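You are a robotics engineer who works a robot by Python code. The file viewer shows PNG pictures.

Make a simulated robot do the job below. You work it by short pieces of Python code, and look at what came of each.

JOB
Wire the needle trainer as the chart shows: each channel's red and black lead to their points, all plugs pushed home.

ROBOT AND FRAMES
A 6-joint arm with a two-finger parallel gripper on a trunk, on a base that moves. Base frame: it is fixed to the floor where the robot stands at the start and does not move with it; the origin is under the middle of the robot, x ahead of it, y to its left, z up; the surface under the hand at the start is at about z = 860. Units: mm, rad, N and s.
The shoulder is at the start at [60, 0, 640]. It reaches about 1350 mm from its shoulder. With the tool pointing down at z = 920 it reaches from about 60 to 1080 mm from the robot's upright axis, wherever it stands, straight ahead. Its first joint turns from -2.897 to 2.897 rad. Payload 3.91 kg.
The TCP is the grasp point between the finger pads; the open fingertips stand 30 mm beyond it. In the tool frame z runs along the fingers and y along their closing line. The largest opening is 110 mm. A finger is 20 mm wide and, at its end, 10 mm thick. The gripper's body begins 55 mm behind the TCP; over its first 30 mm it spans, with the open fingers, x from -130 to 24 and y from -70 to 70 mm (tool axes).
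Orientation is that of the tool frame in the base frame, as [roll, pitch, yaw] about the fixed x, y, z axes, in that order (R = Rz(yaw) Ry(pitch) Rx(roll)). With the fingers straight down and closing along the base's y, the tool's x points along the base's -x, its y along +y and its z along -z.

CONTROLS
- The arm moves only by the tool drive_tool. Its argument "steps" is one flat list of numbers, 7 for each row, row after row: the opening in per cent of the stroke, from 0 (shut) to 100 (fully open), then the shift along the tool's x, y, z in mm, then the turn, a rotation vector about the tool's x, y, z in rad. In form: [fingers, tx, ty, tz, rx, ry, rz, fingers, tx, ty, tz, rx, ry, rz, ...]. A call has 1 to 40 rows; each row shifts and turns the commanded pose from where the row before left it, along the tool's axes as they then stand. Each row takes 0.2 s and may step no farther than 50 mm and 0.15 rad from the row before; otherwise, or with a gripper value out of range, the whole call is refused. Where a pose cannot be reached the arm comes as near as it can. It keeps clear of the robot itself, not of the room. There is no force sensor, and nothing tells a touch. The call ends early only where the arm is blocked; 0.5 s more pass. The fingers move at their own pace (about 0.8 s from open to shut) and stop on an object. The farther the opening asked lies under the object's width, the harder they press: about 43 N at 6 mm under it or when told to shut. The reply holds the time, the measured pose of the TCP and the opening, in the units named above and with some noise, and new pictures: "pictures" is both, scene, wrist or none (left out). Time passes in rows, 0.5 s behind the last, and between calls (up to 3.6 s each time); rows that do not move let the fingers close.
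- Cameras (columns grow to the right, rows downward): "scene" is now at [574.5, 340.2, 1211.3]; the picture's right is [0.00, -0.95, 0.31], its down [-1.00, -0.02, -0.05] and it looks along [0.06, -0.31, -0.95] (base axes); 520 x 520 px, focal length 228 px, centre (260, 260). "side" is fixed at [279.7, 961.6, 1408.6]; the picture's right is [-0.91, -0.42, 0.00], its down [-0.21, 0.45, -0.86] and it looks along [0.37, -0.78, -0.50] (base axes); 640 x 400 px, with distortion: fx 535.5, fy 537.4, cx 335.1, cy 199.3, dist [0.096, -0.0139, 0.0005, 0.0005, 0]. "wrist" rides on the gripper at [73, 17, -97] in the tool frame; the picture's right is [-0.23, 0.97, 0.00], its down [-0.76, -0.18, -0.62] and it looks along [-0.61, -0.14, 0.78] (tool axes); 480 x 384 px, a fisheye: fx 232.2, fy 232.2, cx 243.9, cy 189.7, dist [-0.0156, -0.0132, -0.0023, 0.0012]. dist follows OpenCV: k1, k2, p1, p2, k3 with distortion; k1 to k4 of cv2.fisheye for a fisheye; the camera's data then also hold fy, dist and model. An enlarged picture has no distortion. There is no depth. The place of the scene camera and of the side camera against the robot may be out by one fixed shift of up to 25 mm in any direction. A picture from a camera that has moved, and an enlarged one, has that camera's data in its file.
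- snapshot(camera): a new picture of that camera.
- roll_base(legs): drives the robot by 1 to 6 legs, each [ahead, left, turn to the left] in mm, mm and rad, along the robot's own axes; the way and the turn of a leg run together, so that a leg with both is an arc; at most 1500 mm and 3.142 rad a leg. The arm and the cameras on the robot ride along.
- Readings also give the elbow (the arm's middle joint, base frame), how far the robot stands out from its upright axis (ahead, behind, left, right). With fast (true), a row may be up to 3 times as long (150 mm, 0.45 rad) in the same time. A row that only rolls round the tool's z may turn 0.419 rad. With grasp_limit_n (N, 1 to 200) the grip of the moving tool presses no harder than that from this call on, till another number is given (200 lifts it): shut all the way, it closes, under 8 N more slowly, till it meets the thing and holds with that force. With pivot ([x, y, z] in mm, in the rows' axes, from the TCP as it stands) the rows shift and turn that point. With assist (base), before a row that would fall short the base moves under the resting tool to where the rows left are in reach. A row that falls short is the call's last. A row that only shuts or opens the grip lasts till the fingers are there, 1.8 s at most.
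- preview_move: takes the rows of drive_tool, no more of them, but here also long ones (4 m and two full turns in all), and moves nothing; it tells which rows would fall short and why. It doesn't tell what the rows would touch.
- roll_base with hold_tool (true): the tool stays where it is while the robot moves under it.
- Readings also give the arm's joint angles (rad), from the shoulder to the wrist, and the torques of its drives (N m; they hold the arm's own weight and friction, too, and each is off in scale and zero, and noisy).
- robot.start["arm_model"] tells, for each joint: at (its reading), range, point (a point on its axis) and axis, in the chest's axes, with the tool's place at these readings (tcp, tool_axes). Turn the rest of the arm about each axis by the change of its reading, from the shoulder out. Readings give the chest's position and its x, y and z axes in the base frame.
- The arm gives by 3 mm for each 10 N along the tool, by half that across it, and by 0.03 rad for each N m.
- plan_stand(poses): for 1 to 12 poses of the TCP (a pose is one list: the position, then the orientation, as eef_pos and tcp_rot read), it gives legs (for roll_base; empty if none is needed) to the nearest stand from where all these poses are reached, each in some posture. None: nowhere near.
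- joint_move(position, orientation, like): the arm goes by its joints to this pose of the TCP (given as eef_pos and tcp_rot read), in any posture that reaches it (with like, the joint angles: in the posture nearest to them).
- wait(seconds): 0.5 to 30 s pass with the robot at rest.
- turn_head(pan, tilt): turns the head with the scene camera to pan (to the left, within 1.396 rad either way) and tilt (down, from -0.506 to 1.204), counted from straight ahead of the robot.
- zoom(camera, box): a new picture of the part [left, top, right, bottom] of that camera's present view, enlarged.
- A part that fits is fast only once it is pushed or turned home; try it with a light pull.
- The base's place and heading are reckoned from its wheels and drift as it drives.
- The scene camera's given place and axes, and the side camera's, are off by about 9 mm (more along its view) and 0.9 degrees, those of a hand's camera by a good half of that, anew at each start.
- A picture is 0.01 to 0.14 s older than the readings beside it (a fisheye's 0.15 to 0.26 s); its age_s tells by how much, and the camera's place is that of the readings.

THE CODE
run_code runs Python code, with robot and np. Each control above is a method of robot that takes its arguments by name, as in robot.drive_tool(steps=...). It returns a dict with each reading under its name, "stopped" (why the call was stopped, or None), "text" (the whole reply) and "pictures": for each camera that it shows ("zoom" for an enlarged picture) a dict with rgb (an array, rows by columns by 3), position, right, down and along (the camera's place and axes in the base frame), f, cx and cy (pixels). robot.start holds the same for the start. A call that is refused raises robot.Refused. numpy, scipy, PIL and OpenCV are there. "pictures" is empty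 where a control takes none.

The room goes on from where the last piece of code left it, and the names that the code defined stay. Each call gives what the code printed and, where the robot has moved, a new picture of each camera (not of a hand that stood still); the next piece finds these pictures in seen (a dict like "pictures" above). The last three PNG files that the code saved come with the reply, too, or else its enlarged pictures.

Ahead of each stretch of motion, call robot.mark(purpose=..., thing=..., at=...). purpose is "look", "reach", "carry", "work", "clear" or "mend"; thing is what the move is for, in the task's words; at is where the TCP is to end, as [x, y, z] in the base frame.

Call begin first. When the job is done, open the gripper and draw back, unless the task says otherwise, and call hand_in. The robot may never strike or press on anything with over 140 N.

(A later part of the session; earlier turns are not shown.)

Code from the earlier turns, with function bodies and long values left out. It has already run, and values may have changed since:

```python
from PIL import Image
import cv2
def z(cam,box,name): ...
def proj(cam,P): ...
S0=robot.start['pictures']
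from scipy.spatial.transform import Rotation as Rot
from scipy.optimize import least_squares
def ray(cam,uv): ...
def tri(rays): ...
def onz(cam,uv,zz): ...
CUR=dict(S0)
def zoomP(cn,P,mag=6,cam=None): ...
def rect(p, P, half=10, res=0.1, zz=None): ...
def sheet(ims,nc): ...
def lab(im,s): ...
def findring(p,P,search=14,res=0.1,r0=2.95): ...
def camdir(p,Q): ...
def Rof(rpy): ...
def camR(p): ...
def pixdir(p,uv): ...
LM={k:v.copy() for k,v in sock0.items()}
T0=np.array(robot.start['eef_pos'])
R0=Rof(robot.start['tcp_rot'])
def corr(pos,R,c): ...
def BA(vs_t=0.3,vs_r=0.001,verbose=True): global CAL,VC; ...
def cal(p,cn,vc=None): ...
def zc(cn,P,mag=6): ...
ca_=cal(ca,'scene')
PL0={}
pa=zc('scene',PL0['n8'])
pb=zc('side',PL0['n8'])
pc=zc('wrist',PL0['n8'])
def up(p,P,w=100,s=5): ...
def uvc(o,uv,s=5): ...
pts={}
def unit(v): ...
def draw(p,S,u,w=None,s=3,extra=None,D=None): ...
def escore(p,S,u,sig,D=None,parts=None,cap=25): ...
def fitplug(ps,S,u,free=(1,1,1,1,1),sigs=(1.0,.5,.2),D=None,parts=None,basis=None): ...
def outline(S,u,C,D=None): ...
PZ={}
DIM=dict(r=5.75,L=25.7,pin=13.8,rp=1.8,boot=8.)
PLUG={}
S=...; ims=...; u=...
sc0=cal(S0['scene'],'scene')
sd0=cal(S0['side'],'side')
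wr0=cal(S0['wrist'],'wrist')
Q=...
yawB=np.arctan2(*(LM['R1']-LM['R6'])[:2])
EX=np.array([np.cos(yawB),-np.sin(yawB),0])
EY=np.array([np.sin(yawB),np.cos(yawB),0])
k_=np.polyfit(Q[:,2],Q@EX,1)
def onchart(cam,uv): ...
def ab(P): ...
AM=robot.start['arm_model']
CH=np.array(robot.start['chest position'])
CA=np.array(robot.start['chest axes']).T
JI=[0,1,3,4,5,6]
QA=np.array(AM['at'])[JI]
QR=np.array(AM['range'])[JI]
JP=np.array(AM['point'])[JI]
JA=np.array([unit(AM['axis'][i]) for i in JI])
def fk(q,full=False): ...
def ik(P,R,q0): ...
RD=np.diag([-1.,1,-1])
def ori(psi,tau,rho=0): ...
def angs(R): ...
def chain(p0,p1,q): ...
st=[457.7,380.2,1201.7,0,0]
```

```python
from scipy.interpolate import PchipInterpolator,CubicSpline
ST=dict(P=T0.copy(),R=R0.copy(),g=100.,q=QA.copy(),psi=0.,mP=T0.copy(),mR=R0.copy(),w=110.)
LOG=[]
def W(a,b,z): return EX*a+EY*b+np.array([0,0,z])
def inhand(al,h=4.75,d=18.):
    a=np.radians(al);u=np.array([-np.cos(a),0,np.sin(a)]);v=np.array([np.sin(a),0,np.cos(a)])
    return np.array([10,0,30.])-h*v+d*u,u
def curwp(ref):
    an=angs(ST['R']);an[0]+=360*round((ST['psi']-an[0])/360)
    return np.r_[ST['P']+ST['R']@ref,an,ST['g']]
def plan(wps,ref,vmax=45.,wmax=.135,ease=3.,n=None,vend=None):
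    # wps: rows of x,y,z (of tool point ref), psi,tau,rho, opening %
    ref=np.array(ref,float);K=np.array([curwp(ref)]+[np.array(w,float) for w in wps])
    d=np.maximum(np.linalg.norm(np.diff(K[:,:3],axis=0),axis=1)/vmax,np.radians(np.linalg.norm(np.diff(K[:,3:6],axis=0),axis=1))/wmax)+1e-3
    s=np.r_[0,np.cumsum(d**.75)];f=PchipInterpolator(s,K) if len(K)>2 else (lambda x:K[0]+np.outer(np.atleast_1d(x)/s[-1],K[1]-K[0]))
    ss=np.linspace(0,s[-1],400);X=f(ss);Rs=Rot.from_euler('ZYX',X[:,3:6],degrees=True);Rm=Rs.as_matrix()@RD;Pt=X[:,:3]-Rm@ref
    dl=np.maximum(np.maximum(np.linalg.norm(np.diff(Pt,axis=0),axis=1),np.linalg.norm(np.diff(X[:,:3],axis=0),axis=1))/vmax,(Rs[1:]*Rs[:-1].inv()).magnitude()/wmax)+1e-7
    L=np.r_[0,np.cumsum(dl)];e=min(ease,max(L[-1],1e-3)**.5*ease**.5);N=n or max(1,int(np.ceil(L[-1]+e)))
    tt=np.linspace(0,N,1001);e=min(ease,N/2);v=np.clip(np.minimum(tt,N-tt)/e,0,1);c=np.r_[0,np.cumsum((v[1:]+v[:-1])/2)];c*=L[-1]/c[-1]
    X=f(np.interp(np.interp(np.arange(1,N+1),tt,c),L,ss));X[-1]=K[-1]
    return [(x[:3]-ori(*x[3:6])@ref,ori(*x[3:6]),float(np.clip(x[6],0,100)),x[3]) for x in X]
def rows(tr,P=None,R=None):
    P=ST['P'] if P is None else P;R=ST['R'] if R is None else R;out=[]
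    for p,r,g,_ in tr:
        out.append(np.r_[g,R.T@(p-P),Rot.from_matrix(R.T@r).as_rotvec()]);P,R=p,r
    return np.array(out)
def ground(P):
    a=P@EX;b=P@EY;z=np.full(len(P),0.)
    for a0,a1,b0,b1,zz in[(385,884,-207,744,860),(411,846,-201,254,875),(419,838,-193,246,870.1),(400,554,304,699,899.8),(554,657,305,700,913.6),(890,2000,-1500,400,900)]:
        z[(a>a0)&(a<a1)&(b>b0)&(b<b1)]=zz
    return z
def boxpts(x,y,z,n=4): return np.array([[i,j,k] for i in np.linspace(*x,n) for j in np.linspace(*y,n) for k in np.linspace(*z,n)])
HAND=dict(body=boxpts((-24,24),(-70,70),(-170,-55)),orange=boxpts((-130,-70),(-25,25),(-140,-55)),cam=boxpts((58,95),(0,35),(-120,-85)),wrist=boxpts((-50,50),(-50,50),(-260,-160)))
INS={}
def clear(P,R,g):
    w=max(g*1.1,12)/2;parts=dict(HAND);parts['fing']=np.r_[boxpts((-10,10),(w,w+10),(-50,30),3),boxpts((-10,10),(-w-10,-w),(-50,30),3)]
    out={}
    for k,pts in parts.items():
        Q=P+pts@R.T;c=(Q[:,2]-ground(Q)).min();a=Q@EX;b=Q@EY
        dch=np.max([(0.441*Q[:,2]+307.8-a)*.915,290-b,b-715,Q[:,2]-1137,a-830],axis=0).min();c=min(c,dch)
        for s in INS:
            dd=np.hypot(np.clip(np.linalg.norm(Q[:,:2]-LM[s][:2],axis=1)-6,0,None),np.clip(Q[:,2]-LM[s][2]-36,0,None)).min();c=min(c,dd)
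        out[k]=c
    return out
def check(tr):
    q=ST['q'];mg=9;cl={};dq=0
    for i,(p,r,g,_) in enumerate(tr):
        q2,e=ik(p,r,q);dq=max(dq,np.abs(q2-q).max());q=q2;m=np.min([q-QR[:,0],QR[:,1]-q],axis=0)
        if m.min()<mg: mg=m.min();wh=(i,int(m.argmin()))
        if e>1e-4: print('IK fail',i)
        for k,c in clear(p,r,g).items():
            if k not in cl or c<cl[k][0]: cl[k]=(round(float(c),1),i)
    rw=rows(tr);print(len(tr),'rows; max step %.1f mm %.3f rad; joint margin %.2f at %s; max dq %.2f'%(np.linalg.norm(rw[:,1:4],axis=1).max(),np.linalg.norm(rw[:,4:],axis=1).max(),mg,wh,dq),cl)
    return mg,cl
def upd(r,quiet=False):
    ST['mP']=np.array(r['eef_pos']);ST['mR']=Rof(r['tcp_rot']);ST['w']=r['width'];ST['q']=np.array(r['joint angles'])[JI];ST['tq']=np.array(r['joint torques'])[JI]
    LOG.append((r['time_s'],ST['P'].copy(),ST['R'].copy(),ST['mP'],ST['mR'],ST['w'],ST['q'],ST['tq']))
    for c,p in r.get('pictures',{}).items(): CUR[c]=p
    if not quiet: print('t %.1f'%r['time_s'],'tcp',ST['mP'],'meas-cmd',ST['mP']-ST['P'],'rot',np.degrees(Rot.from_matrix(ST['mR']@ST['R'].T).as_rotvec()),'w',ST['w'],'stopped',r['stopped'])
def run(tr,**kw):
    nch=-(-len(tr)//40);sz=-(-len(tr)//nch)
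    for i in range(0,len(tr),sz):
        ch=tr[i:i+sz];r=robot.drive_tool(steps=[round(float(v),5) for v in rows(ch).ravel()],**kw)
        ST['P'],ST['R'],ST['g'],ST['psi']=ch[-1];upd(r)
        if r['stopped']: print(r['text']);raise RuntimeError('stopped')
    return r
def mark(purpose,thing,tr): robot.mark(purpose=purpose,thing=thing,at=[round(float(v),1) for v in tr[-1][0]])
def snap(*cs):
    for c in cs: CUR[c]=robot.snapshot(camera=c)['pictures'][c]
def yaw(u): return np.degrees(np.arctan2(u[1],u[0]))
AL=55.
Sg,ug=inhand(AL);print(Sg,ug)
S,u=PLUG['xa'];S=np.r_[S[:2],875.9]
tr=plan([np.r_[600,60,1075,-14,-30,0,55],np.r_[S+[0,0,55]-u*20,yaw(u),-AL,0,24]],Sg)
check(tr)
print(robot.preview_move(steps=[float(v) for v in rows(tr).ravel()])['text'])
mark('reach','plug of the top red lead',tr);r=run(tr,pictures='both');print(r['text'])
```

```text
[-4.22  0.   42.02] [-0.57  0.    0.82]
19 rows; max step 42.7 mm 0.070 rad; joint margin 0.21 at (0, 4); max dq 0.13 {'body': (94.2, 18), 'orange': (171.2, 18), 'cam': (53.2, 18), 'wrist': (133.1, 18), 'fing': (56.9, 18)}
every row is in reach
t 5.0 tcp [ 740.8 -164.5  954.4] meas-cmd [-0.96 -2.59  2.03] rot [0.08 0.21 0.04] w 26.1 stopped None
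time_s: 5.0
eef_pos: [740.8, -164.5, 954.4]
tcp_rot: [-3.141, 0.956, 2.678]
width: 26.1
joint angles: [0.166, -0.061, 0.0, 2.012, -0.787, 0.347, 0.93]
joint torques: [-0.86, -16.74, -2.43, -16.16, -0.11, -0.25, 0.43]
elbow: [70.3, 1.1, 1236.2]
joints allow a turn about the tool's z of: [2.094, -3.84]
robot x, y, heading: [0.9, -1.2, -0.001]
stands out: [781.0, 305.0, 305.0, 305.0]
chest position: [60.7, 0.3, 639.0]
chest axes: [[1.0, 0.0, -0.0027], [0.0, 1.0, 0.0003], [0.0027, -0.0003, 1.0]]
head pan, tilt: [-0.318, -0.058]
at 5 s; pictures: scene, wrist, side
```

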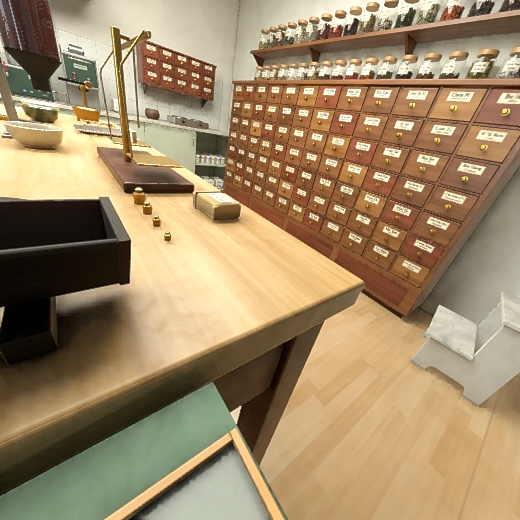

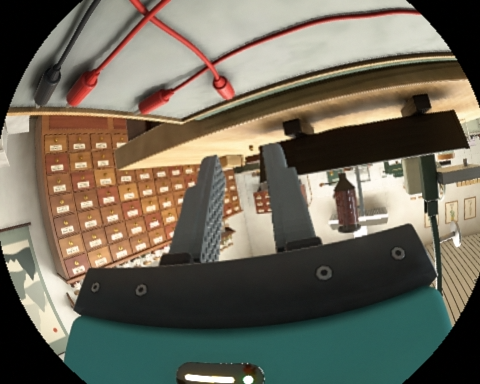

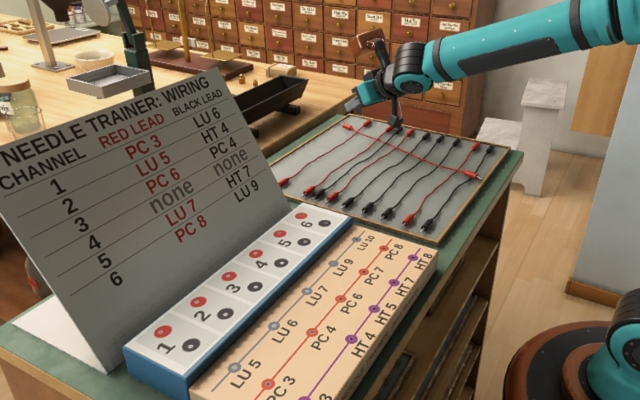

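```python
def upd_cam():
    for c in('scene','wrist'):
        p=seen[c];print(c,'in tool',ST['mR'].T@(p['position']-ST['mP']),(ST['mR'].T@camR(p)).T.round(4).tolist(),p['age_s'])
upd_cam()
for c in('scene','wrist'):
    p=S0[c];print(c,'in tool',R0.T@(p['position']-T0),(R0.T@camR(p)).T.round(4).tolist())
for c in seen: CUR[c]=seen[c]
pA=cal(robot.zoom(camera='side',box=[320,15,470,145])['pictures']['zoom'],'side')
pB=cal(robot.zoom(camera='side',box=[335,75,441,141])['pictures']['zoom'],'side')
pC=cal(robot.zoom(camera='side',box=[335,20,441,86])['pictures']['zoom'],'side')
def overlay(p,pts,s=2,col=(0,255,0)):
    im=cv2.resize(p['rgb'],None,fx=s,fy=s,interpolation=cv2.INTER_CUBIC)
    for q in proj(p,pts)*s-.5: cv2.circle(im,(int(q[0]),int(q[1])),3,col,-1)
    return im
tp=lambda pts: ST['mP']+np.array(pts,float)@ST['mR'].T
wc=ST['mR'].T@(cal(seen['wrist'],'wrist')['position']-ST['mP']);scc=ST['mR'].T@(cal(seen['scene'],'scene')['position']-ST['mP']);print(wc,scc)
pts=tp([wc,scc,(-130,0,-55),(-130,0,-85),(24,70,-55),(-24,70,-55),(10,13,30),(-10,13,30),(10,23,30),(-10,23,30),(0,0,-205)])
for p,nm in((pA,'a'),(pB,'b'),(pC,'c')): Image.fromarray(overlay(p,pts)).save(nm+'.png');print(p['f'],p['cx'],p['cy'])
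```

```text
scene in tool [-116.51  -38.69  -10.25] [[0.0006, -0.9498, -0.3128], [0.9983, -0.0179, 0.056], [-0.0588, -0.3123, 0.9482]] 0.09
wrist in tool [ 73.43  18.02 -96.9 ] [[-0.2267, 0.974, -0.0005], [-0.7605, -0.1774, -0.6247], [-0.6085, -0.1412, 0.7809]] 0.214
scene in tool [-116.8   -39.92   -9.86] [[-0.0, -0.9495, -0.3138], [0.9983, -0.0182, 0.0551], [-0.0581, -0.3132, 0.9479]]
wrist in tool [ 73.01  16.91 -97.74] [[-0.2274, 0.9738, 0.0022], [-0.7619, -0.1764, -0.6233], [-0.6065, -0.1434, 0.782]]
[ 73.53  18.2  -88.94] [-111.36  -34.52   11.36]
1660.1 135.7 563.4
3249.6 0.5 747.9
3258.0 0.9 1077.5
at 5 s; pictures: a.png, b.png, c.png
```

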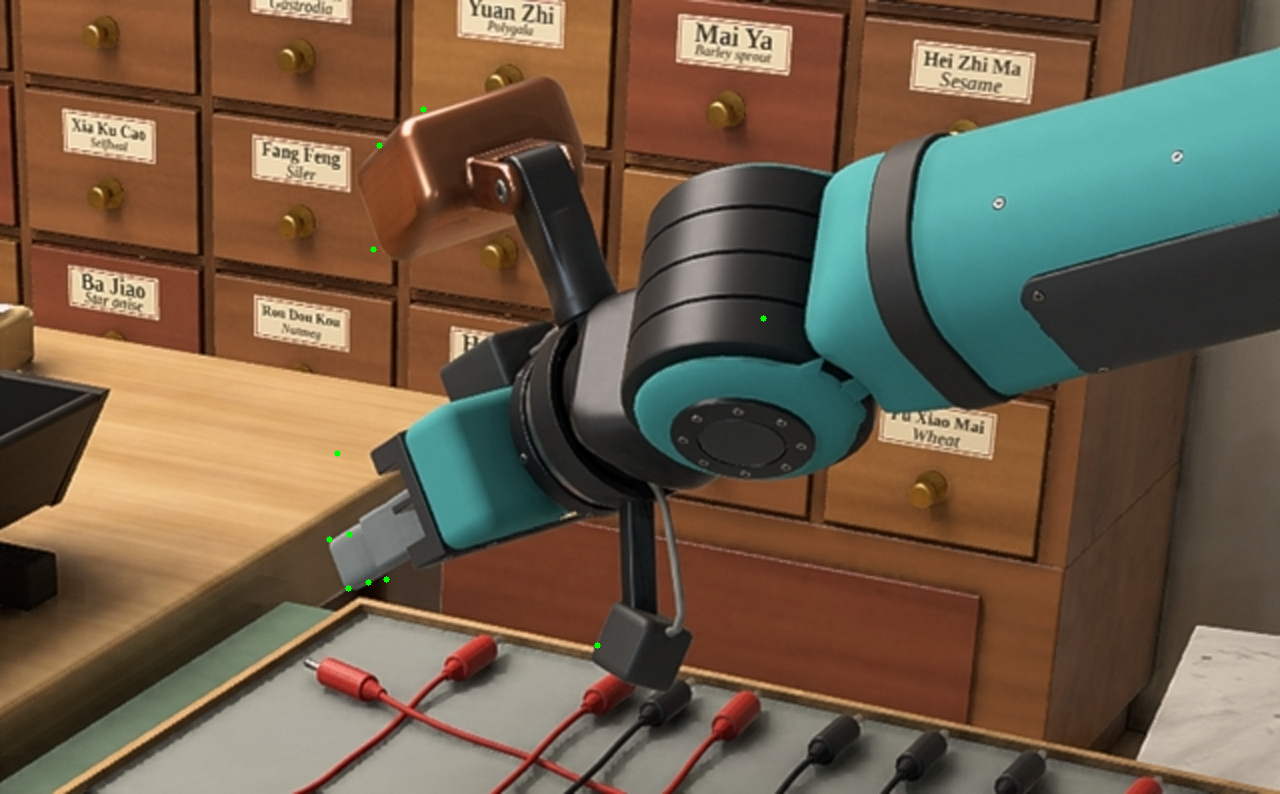

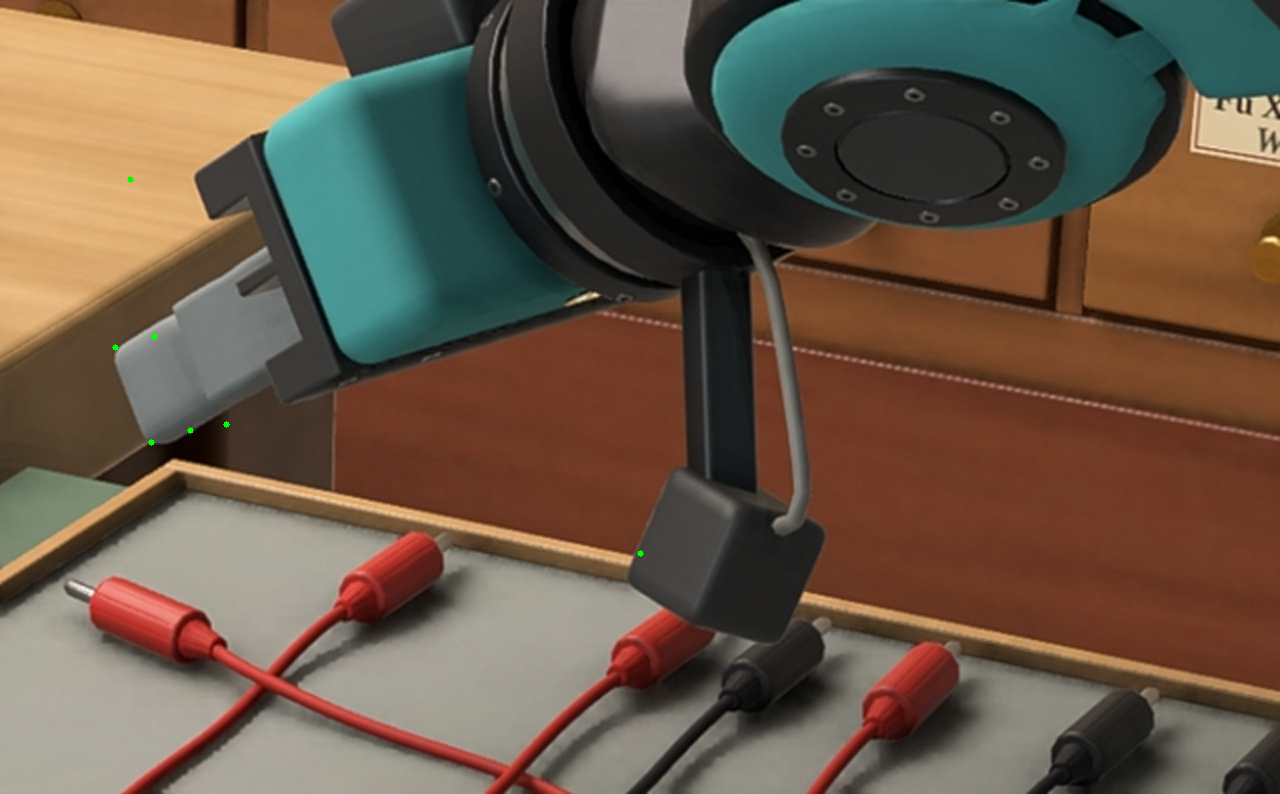

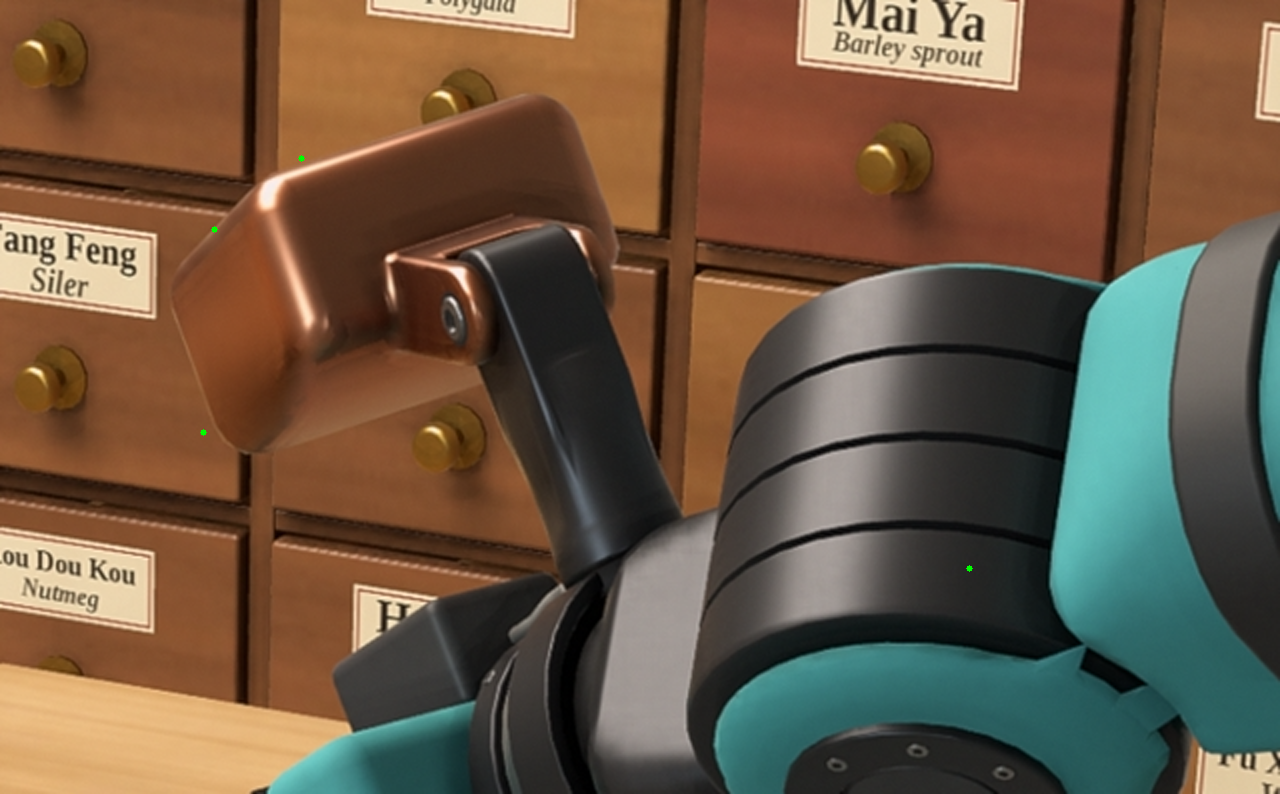

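```python
def intool(p,P,R):
    q=dict(p);q.update(position=R.T@(p['position']-P),right=R.T@p['right'],down=R.T@p['down'],along=R.T@p['along']);return q
c0=dict(S0['side']);c0={k:c0[k] for k in('position','right','down','along')};c0.update(f=1570.4,cx=161.2,cy=577.4)
t0=intool(cal(c0,'side'),T0,R0);tC=intool(pC,ST['mP'],ST['mR']);tB=intool(pB,ST['mP'],ST['mR'])
Rs=ST['mR'].T@camR(cal(seen['scene'],'scene'));Rw=ST['mR'].T@camR(cal(seen['wrist'],'wrist'))
obs=[(tC,(170/2,295/2),(-1,-1,1)),(tC,(245/2,460/2),(-1,1,1)),(tC,(268/2,172/2),(-1,-1,-1)),(tC,(328/2,345/2),(-1,1,-1)),(tC,(555/2,85/2),(1,-1,-1)),(tC,(622/2,250/2),(1,1,-1)),(t0,(83,95),(-1,-1,1)),(t0,(168,101),(-1,1,1))]
def fb(x,obs,Rm): return np.concatenate([proj(c,x[:3]+Rm@(x[3:6]*s))[0]-uv for c,uv,s in obs])
o=least_squares(fb,[-110,0,-85,50,18,15],args=(obs,Rs));print('head',o.x,o.fun.round(0));HB=o.x
print('optical centre in housing axes',Rs.T@(scc-HB[:3]))
print((HB[:3]+boxpts((-1,1),(-1,1),(-1,1),2)*HB[3:]@Rs.T))
oo,d=ray(tC,(455/2,317/2))
for t in(15,18,22):
    k=(t+Rs[:,0]@(oo-HB[:3]))/(-(Rs[:,0]@d));h=oo+k*d;print('hinge',h+t*Rs[:,0],Rs.T@(h-HB[:3]))
obs=[(tB,(678/2,465/2),(1,1,1)),(tB,(626/2,577/2),(1,-1,1)),(tB,(702/2,630/2),(1,-1,-1)),(tB,(745/2,503/2),(1,1,-1)),(tB,(778/2,647/2),(-1,-1,-1)),(tB,(828/2,532/2),(-1,1,-1))]
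def fb2(x): return np.r_[fb(x,obs,Rw),(Rw.T@(x[:3]-wc))[0]*2]
o=least_squares(fb2,np.r_[wc-Rw[:,2]*14,14,14,14]);print('wrist cam',o.x,o.fun.round(0),Rw.T@(wc-o.x[:3]));WB=o.x
WCP=WB[:3]+boxpts((-1,1),(-1,1),(-1,1),3)*WB[3:]@Rw.T
for al in(40,45,48,50,52,55):
    a=np.radians(al);v=np.array([np.sin(a),0,np.cos(a)]);u_=np.array([-np.cos(a),0,np.sin(a)])
    hp=HB[:3]+boxpts((-1,1),(-1,1),(-1,1),2)*HB[3:]@Rs.T
    print(al,'wrist cam above A %.1f'%(((10,0,30)-WCP)@v).min(),'head above B %.1f'%(((-10,0,30)-hp)@u_).min(), 'u_B',-18+20*np.cos(a))
```

```text
head [-106.66  -12.13  -82.73   28.81   16.67   34.11] [-0. -5. -8. -3.  3.  1.  5.  4.  2. -1. -0.  5.  4. -3. -6.  3.]
optical centre in housing axes [-9.09  1.35 96.39]
[[-121.22   26.41 -106.69]
 [-125.49    4.49  -42.22]
 [ -87.95   25.8  -104.7 ]
 [ -92.21    3.88  -40.23]
 [-121.11  -28.15 -125.24]
 [-125.37  -50.07  -60.77]
 [ -87.83  -28.75 -123.24]
 [ -92.1   -50.68  -58.77]]
hinge [ -82.15    5.83 -135.42] [-15.    20.99 -57.09]
hinge [ -80.5     8.09 -142.07] [-18.    22.19 -64.2 ]
hinge [ -78.29   11.11 -150.93] [-22.    23.81 -73.68]
wrist cam [  80.06   19.6  -112.38    8.6    11.64   12.08] [ -7.   0.   4.   5.   5.   4.  -1.   6.   5.  -6.  -5. -10.   0.] [-0.   -9.47 22.46]
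40 wrist cam above A 49.0 head above B -42.0 u_B -2.67911113762044
45 wrist cam above A 36.9 head above B -30.6 u_B -3.857864376269049
48 wrist cam above A 29.5 head above B -23.6 u_B -4.617387872822835
50 wrist cam above A 24.5 head above B -18.9 u_B -5.144247806269213
52 wrist cam above A 19.4 head above B -14.2 u_B -5.686770493486835
55 wrist cam above A 10.6 head above B -7.1 u_B -6.528471272979077
at 5 s; pictures: none, as the robot has not moved
```

```python
def wire(im,c,cen,Rm,hs,s=2,col=(0,255,0)):
    sg=boxpts((-1,1),(-1,1),(-1,1),2);q=proj(c,cen+(sg*hs)@Rm.T)*s
    for i in range(8):
        for j in range(i):
            if np.abs(sg[i]-sg[j]).sum()==2: cv2.line(im,tuple(q[i].astype(int).tolist()),tuple(q[j].astype(int).tolist()),col,1,cv2.LINE_AA)
    return im
big=lambda p:cv2.resize(p['rgb'],None,fx=2,fy=2,interpolation=cv2.INTER_CUBIC)
obs=[(tB,(678/2,463/2),(1,1,1)),(tB,(625/2,578/2),(1,-1,1)),(tB,(700/2,632/2),(1,-1,-1)),(tB,(745/2,503/2),(1,1,-1)),(tB,(778/2,648/2),(-1,-1,-1)),(tB,(829/2,531/2),(-1,1,-1))]
def f3(x):
    Rm=Rw@Rot.from_rotvec(x[6:9]).as_matrix();return np.r_[fb(x,obs,Rm),(Rm.T@(x[:3]-wc))[0]*1,x[6:9]*3]
o=least_squares(f3,np.r_[wc-Rw[:,2]*14,14,14,14,0,0,0]);Rm=Rw@Rot.from_rotvec(o.x[6:9]).as_matrix();print(o.x,o.fun.round(0),Rm.T,Rm.T@(wc-o.x[:3]))
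WCP=o.x[:3]+boxpts((-1,1),(-1,1),(-1,1),3)*o.x[3:6]@Rm.T
im=wire(big(pB),tB,o.x[:3],Rm,o.x[3:6]);im=wire(im,tB,np.array([0,0,-70.]),np.eye(3),np.array([24,70,15.]),col=(255,255,0));im=wire(im,tB,np.array([0,18.,10]),np.eye(3),np.array([10,5,20.]),col=(255,255,0))
Image.fromarray(im).save('a.png')
obs=[(tC,(166/2,293/2),(-1,-1,1)),(tC,(240/2,464/2),(-1,1,1)),(tC,(265/2,170/2),(-1,-1,-1)),(tC,(335/2,350/2),(-1,1,-1)),(tC,(555/2,82/2),(1,-1,-1)),(tC,(625/2,255/2),(1,1,-1)),(t0,(82,95),(-1,-1,1)),(t0,(170,103),(-1,1,1))]
def f4(x):
    Rm=Rs@Rot.from_rotvec(x[6:9]).as_matrix();return np.r_[fb(x,obs,Rm),x[6:9]*3]
o=least_squares(f4,[-110,0,-85,50,18,15,0,0,0]);Rm=Rs@Rot.from_rotvec(o.x[6:9]).as_matrix();print(o.x,o.fun.round(0),Rm.T,Rm.T@(scc-o.x[:3]))
HP=o.x[:3]+boxpts((-1,1),(-1,1),(-1,1),2)*o.x[3:6]@Rm.T;print(HP)
Image.fromarray(wire(big(pC),tC,o.x[:3],Rm,o.x[3:6])).save('b.png')
for al in(40,45,48,50,52,55):
    a=np.radians(al);v=np.array([np.sin(a),0,np.cos(a)]);u_=np.array([-np.cos(a),0,np.sin(a)])
    print(al,'wrist cam above A %.1f'%(((10,0,30)-WCP)@v).min(),'head above B %.1f'%(((-10,0,30)-HP)@u_).min())
```

```text
[  81.02   20.41 -113.35    9.34   11.59   12.42    0.02   -0.1     0.21] [-1. -1.  1.  1. -1. -2.  1.  2.  0.  1. -0. -1. -0.  0. -0.  1.] [[-0.44  0.9  -0.05]
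 [-0.7  -0.38 -0.61]
 [-0.56 -0.23  0.79]] [ 0.   -8.69 24.11]
[-108.39  -18.48  -76.01   30.86   17.79   28.13   -0.08   -0.08   -0.02] [-1. -2. -2. -0. -1. -0.  1.  1. -1. -2.  1.  1.  5.  1. -3. -1. -0. -0. -0.] [[-0.02 -0.97 -0.25]
 [ 1.   -0.01 -0.02]
 [ 0.02 -0.25  0.97]] [-5.93 -4.63 88.56]
[[-126.19   18.55  -95.3 ]
 [-125.19    4.68  -40.78]
 [ -90.61   18.16  -96.04]
 [ -89.62    4.29  -41.53]
 [-127.16  -41.25 -110.5 ]
 [-126.17  -55.13  -55.98]
 [ -91.58  -41.64 -111.25]
 [ -90.59  -55.52  -56.73]]
40 wrist cam above A 47.5 head above B -42.7
45 wrist cam above A 35.2 head above B -31.4
48 wrist cam above A 27.6 head above B -24.5
50 wrist cam above A 22.6 head above B -19.8
52 wrist cam above A 17.5 head above B -15.1
55 wrist cam above A 9.7 head above B -8.1
at 5 s; pictures: a.png, b.png
```

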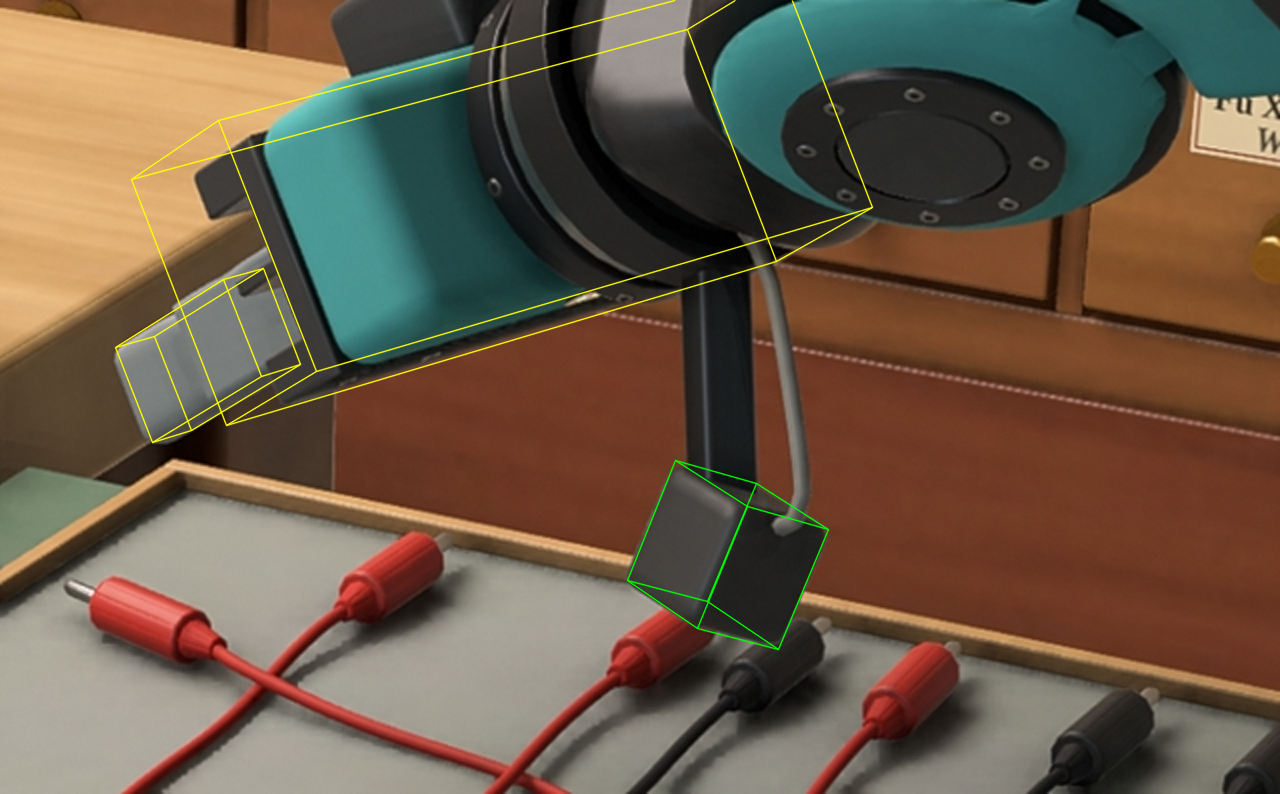

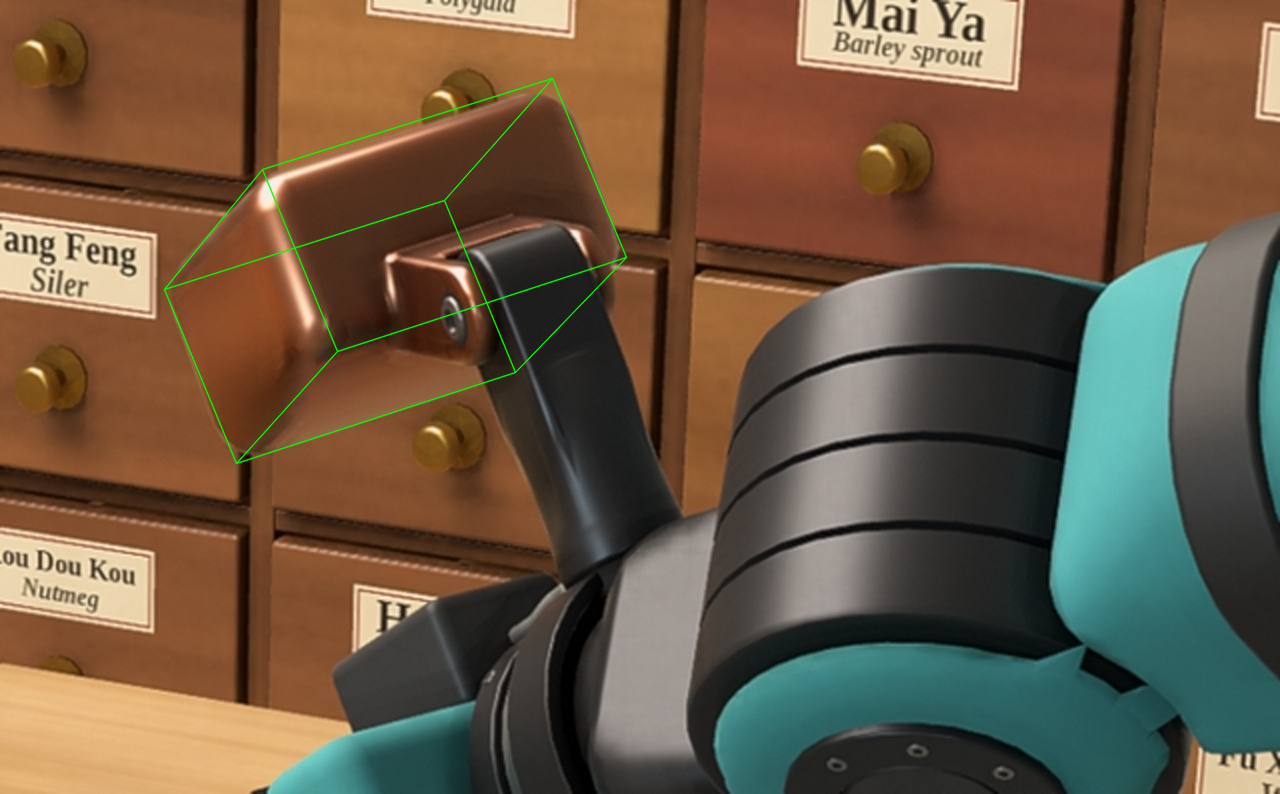

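```python
robot.mark(purpose='look',thing='plug of the top red lead, between the fingers',at=[float(v) for v in ST['P'].round(1)])
r=robot.turn_head(pan=0.0,tilt=0.62);upd(r);print(r['text'])
p=CUR['scene'];print('in tool',ST['mR'].T@(p['position']-ST['mP']),(ST['mR'].T@camR(p)).T.round(4).tolist())
snap('wrist','side')
pC2=cal(robot.zoom(camera='side',box=[335,30,441,96])['pictures']['zoom'],'side')
Image.fromarray(big(pC2)).save('a.png')
```

```text
t 6.4 tcp [ 740.8 -164.5  954.5] meas-cmd [-0.96 -2.59  2.13] rot [0.15 0.18 0.15] w 26.1 stopped None
time_s: 6.4
eef_pos: [740.8, -164.5, 954.5]
tcp_rot: [3.14, 0.956, 2.678]
width: 26.1
joint angles: [0.166, -0.061, 0.0, 2.012, -0.785, 0.347, 0.93]
joint torques: [-0.73, -16.51, -2.83, -15.98, 0.01, -0.21, 0.42]
elbow: [70.3, 1.1, 1236.2]
robot x, y, heading: [0.9, -1.2, -0.001]
stands out: [778.0, 305.0, 305.0, 305.0]
chest position: [60.7, 0.3, 639.0]
chest axes: [[1.0, 0.0, -0.0027], [0.0, 1.0, 0.0003], [0.0027, -0.0003, 1.0]]
head pan, tilt: [-0.042, 0.529]
cut short: leg 1
in tool [-41.38  -4.37  -7.11] [[0.0002, -0.999, -0.0446], [0.8644, 0.0226, -0.5022], [0.5028, -0.0384, 0.8636]]
at 6 s; pictures: scene, wrist, side, a.png
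```

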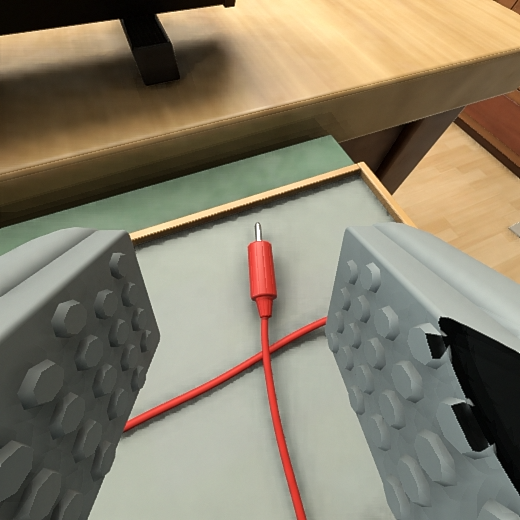

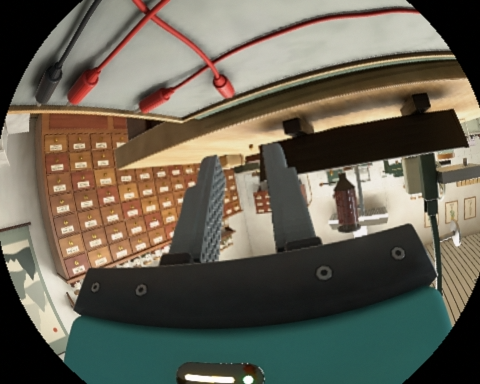

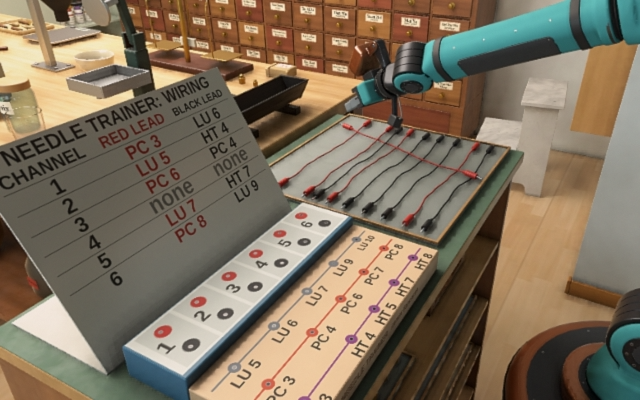

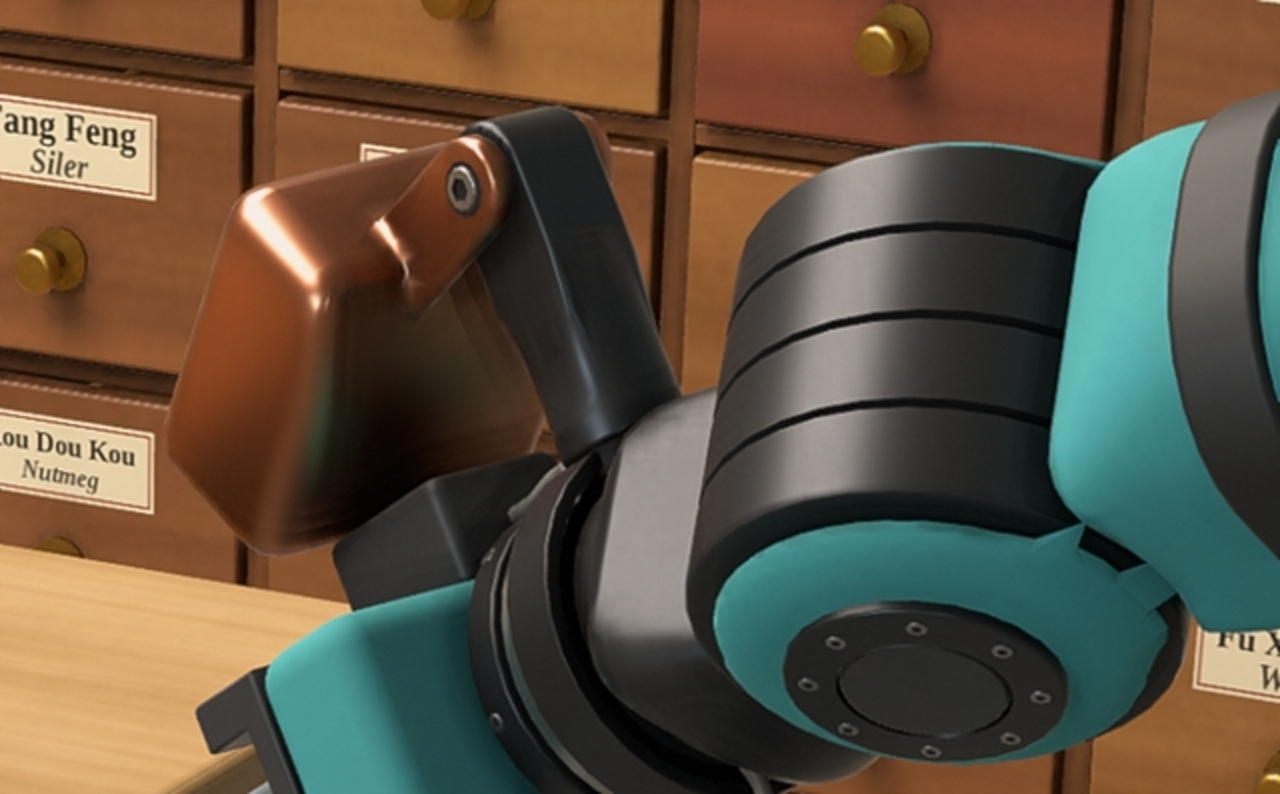

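```python
Rs2=ST['mR'].T@camR(CUR['scene']);Rs1=ST['mR'].T@camR(seen['scene']) if False else R0.T@camR(S0['scene'])
piv=np.array([-84,0,-130.])
# refit housing in three views, hinge known
obs1=[(tC,(166/2,293/2),(-1,-1,1)),(tC,(240/2,464/2),(-1,1,1)),(tC,(265/2,170/2),(-1,-1,-1)),(tC,(335/2,350/2),(-1,1,-1)),(tC,(555/2,82/2),(1,-1,-1)),(tC,(625/2,255/2),(1,1,-1)),(t0,(82,95),(-1,-1,1)),(t0,(170,103),(-1,1,1))]
tC2=intool(pC2,ST['mP'],ST['mR'])
obs2=[(tC2,(158/2,450/2),(-1,-1,1)),(tC2,(262/2,565/2),(-1,1,1)),(tC2,(240/2,180/2),(-1,-1,-1)),(tC2,(335/2,295/2),(-1,1,-1))]
def f5(x):
    pv=piv+x[6:9]
    return np.r_[fb(np.r_[pv+Rs1@x[:3],x[3:6]],obs1,Rs1),fb(np.r_[pv+Rs2@x[:3],x[3:6]],obs2,Rs2),x[6:9]*.5,x[0]*.5]
o=least_squares(f5,[0,-25,60,40,18,25,0,0,0]);print(o.x,o.fun.round(0))
hc=piv+o.x[6:9]+Rs2@o.x[:3];HP=hc+boxpts((-1,1),(-1,1),(-1,1),2)*o.x[3:6]@Rs2.T;print(HP);HS=o.x[3:6].copy()
Image.fromarray(wire(big(pC2),tC2,hc,Rs2,HS)).save('a.png')
WCP=np.array([80.5,17,-109])+boxpts((-1,1),(-1,1),(-1,1),3)*13@Rw.T
for al in(40,45,48,50,52,55):
    a=np.radians(al);v=np.array([np.sin(a),0,np.cos(a)]);u_=np.array([-np.cos(a),0,np.sin(a)])
    print(al,'wrist cam above A %.1f'%(((10,0,30)-WCP)@v).min(),'head above B %.1f'%(((-10,0,30)-HP)@u_).min(),'scene eye above B %.1f'%((np.array((-10,0,30))-(-36,0,14.5))@u_))
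pS=robot.zoom(camera='scene',box=[60,180,460,440])['pictures']['zoom'];print(pS['f'],pS['cx'],pS['cy'])
Image.fromarray(big(pS)).save('b.png')
```

```text
[  0.63 -24.72  50.05  29.81  17.27  31.33   3.94   0.35   4.5 ] [ 2. -7. -4. -5.  1.  3. -1.  5.  2.  1. -0.  5.  3. -2. -7.  2. -2.  1. -2.  1. -1. -1.  6. -1.  2.  0.  2.  0.]
[[-106.95   27.84  -86.94]
 [ -75.44   25.43  -32.83]
 [ -77.1    28.62 -104.29]
 [ -45.59   26.21  -50.18]
 [-106.93  -31.73  -89.6 ]
 [ -75.43  -34.14  -35.49]
 [ -77.08  -30.95 -106.94]
 [ -45.58  -33.35  -52.83]]
40 wrist cam above A 44.0 head above B -9.7 scene eye above B -10.0
45 wrist cam above A 32.0 head above B -1.8 scene eye above B -7.4
48 wrist cam above A 24.7 head above B 2.9 scene eye above B -5.9
50 wrist cam above A 19.8 head above B 6.1 scene eye above B -4.8
52 wrist cam above A 14.9 head above B 9.2 scene eye above B -3.8
55 wrist cam above A 6.1 head above B 13.9 scene eye above B -2.2
296.8 260.0 195.0
at 6 s; pictures: a.png, b.png
```

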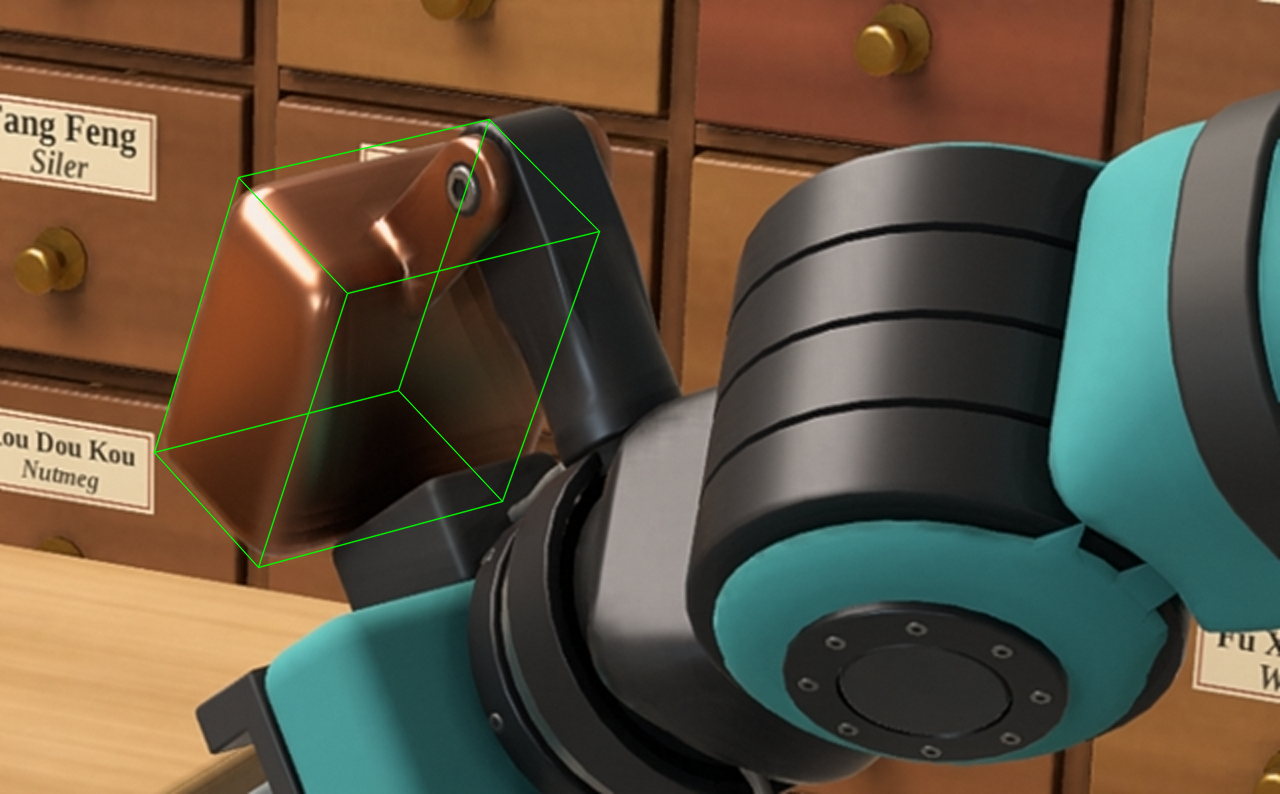

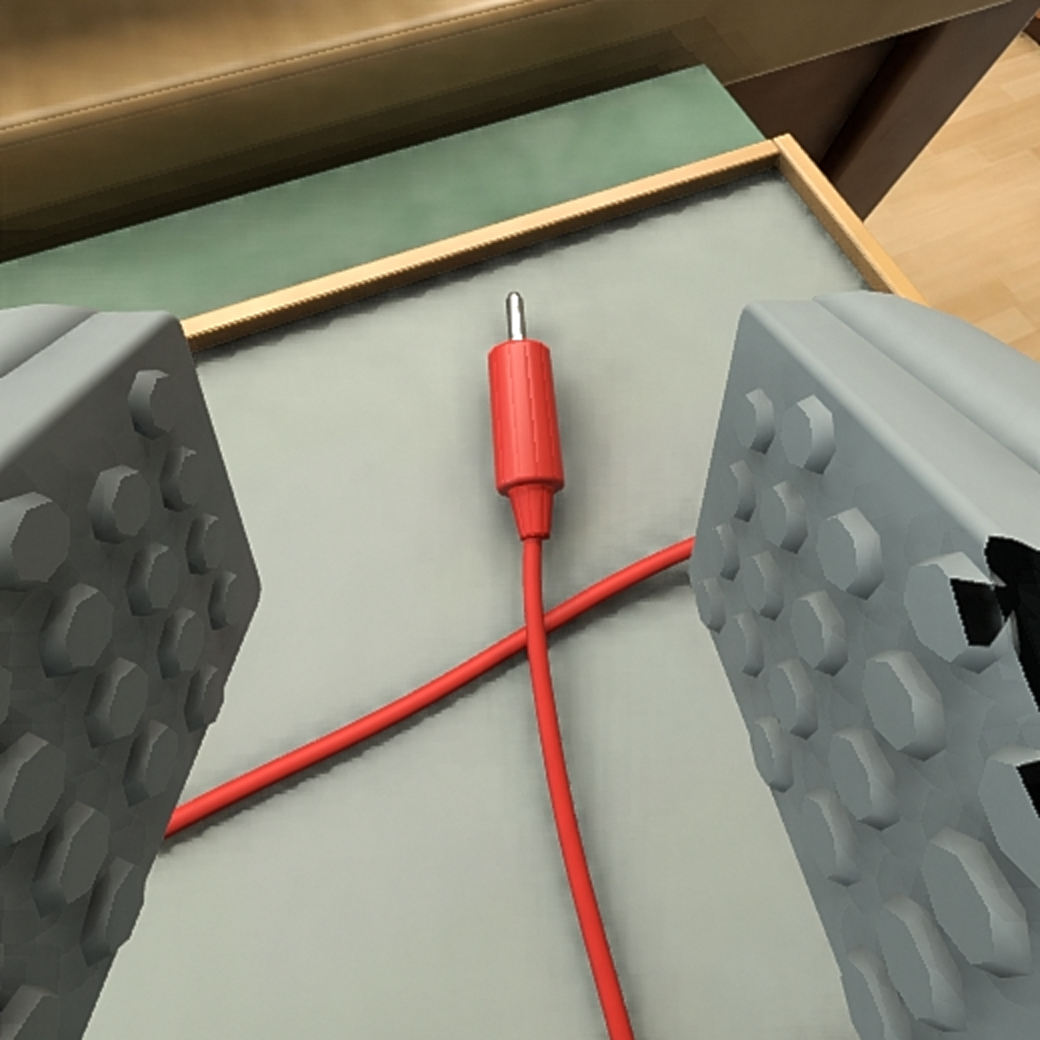

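```python
np.set_printoptions(precision=3)
snap('wrist','scene')
for c in('scene','wrist'):
    p=CUR[c];print(c,p['position'],'in tool',ST['mR'].T@(p['position']-ST['mP']),np.degrees(Rot.from_matrix(ST['mR'].T@camR(p)).as_rotvec()),p['age_s'])
print('start wrist',R0.T@(S0['wrist']['position']-T0),np.degrees(Rot.from_matrix(R0.T@camR(S0['wrist'])).as_rotvec()))
np.set_printoptions(precision=2)
ims=[];WZ={}
for k in('xa','f1','f2','f3'):
    S,u=PLUG[k];p=zc('wrist',S-u*10);WZ[k]=p;ims.append(draw(p,S,u))
Image.fromarray(sheet(ims,4)).save('a.png')
pw=zc('wrist',tp([(0,0,25)])[0],mag=4)
w=ST['w']/2
Image.fromarray(overlay(pw,tp([(sx*10,sy*w,30) for sx in(1,-1) for sy in(1,-1)]))).save('b.png');print(pw['f'],pw['cx'],pw['cy'])
```

```text
scene [ 755.  -176.5  992.4] in tool [-41.381  -4.372  -7.108] [-21.663  25.561 -87.029] 0.081
wrist [640.3 -94.  950.4] in tool [ 73.382  18.273 -96.791] [-27.429 -34.703  98.674] 0.205
start wrist [ 73.006  16.915 -97.744] [-27.292 -34.623  98.716]
866.2 251.7 326.1
at 6 s; pictures: a.png, b.png
```

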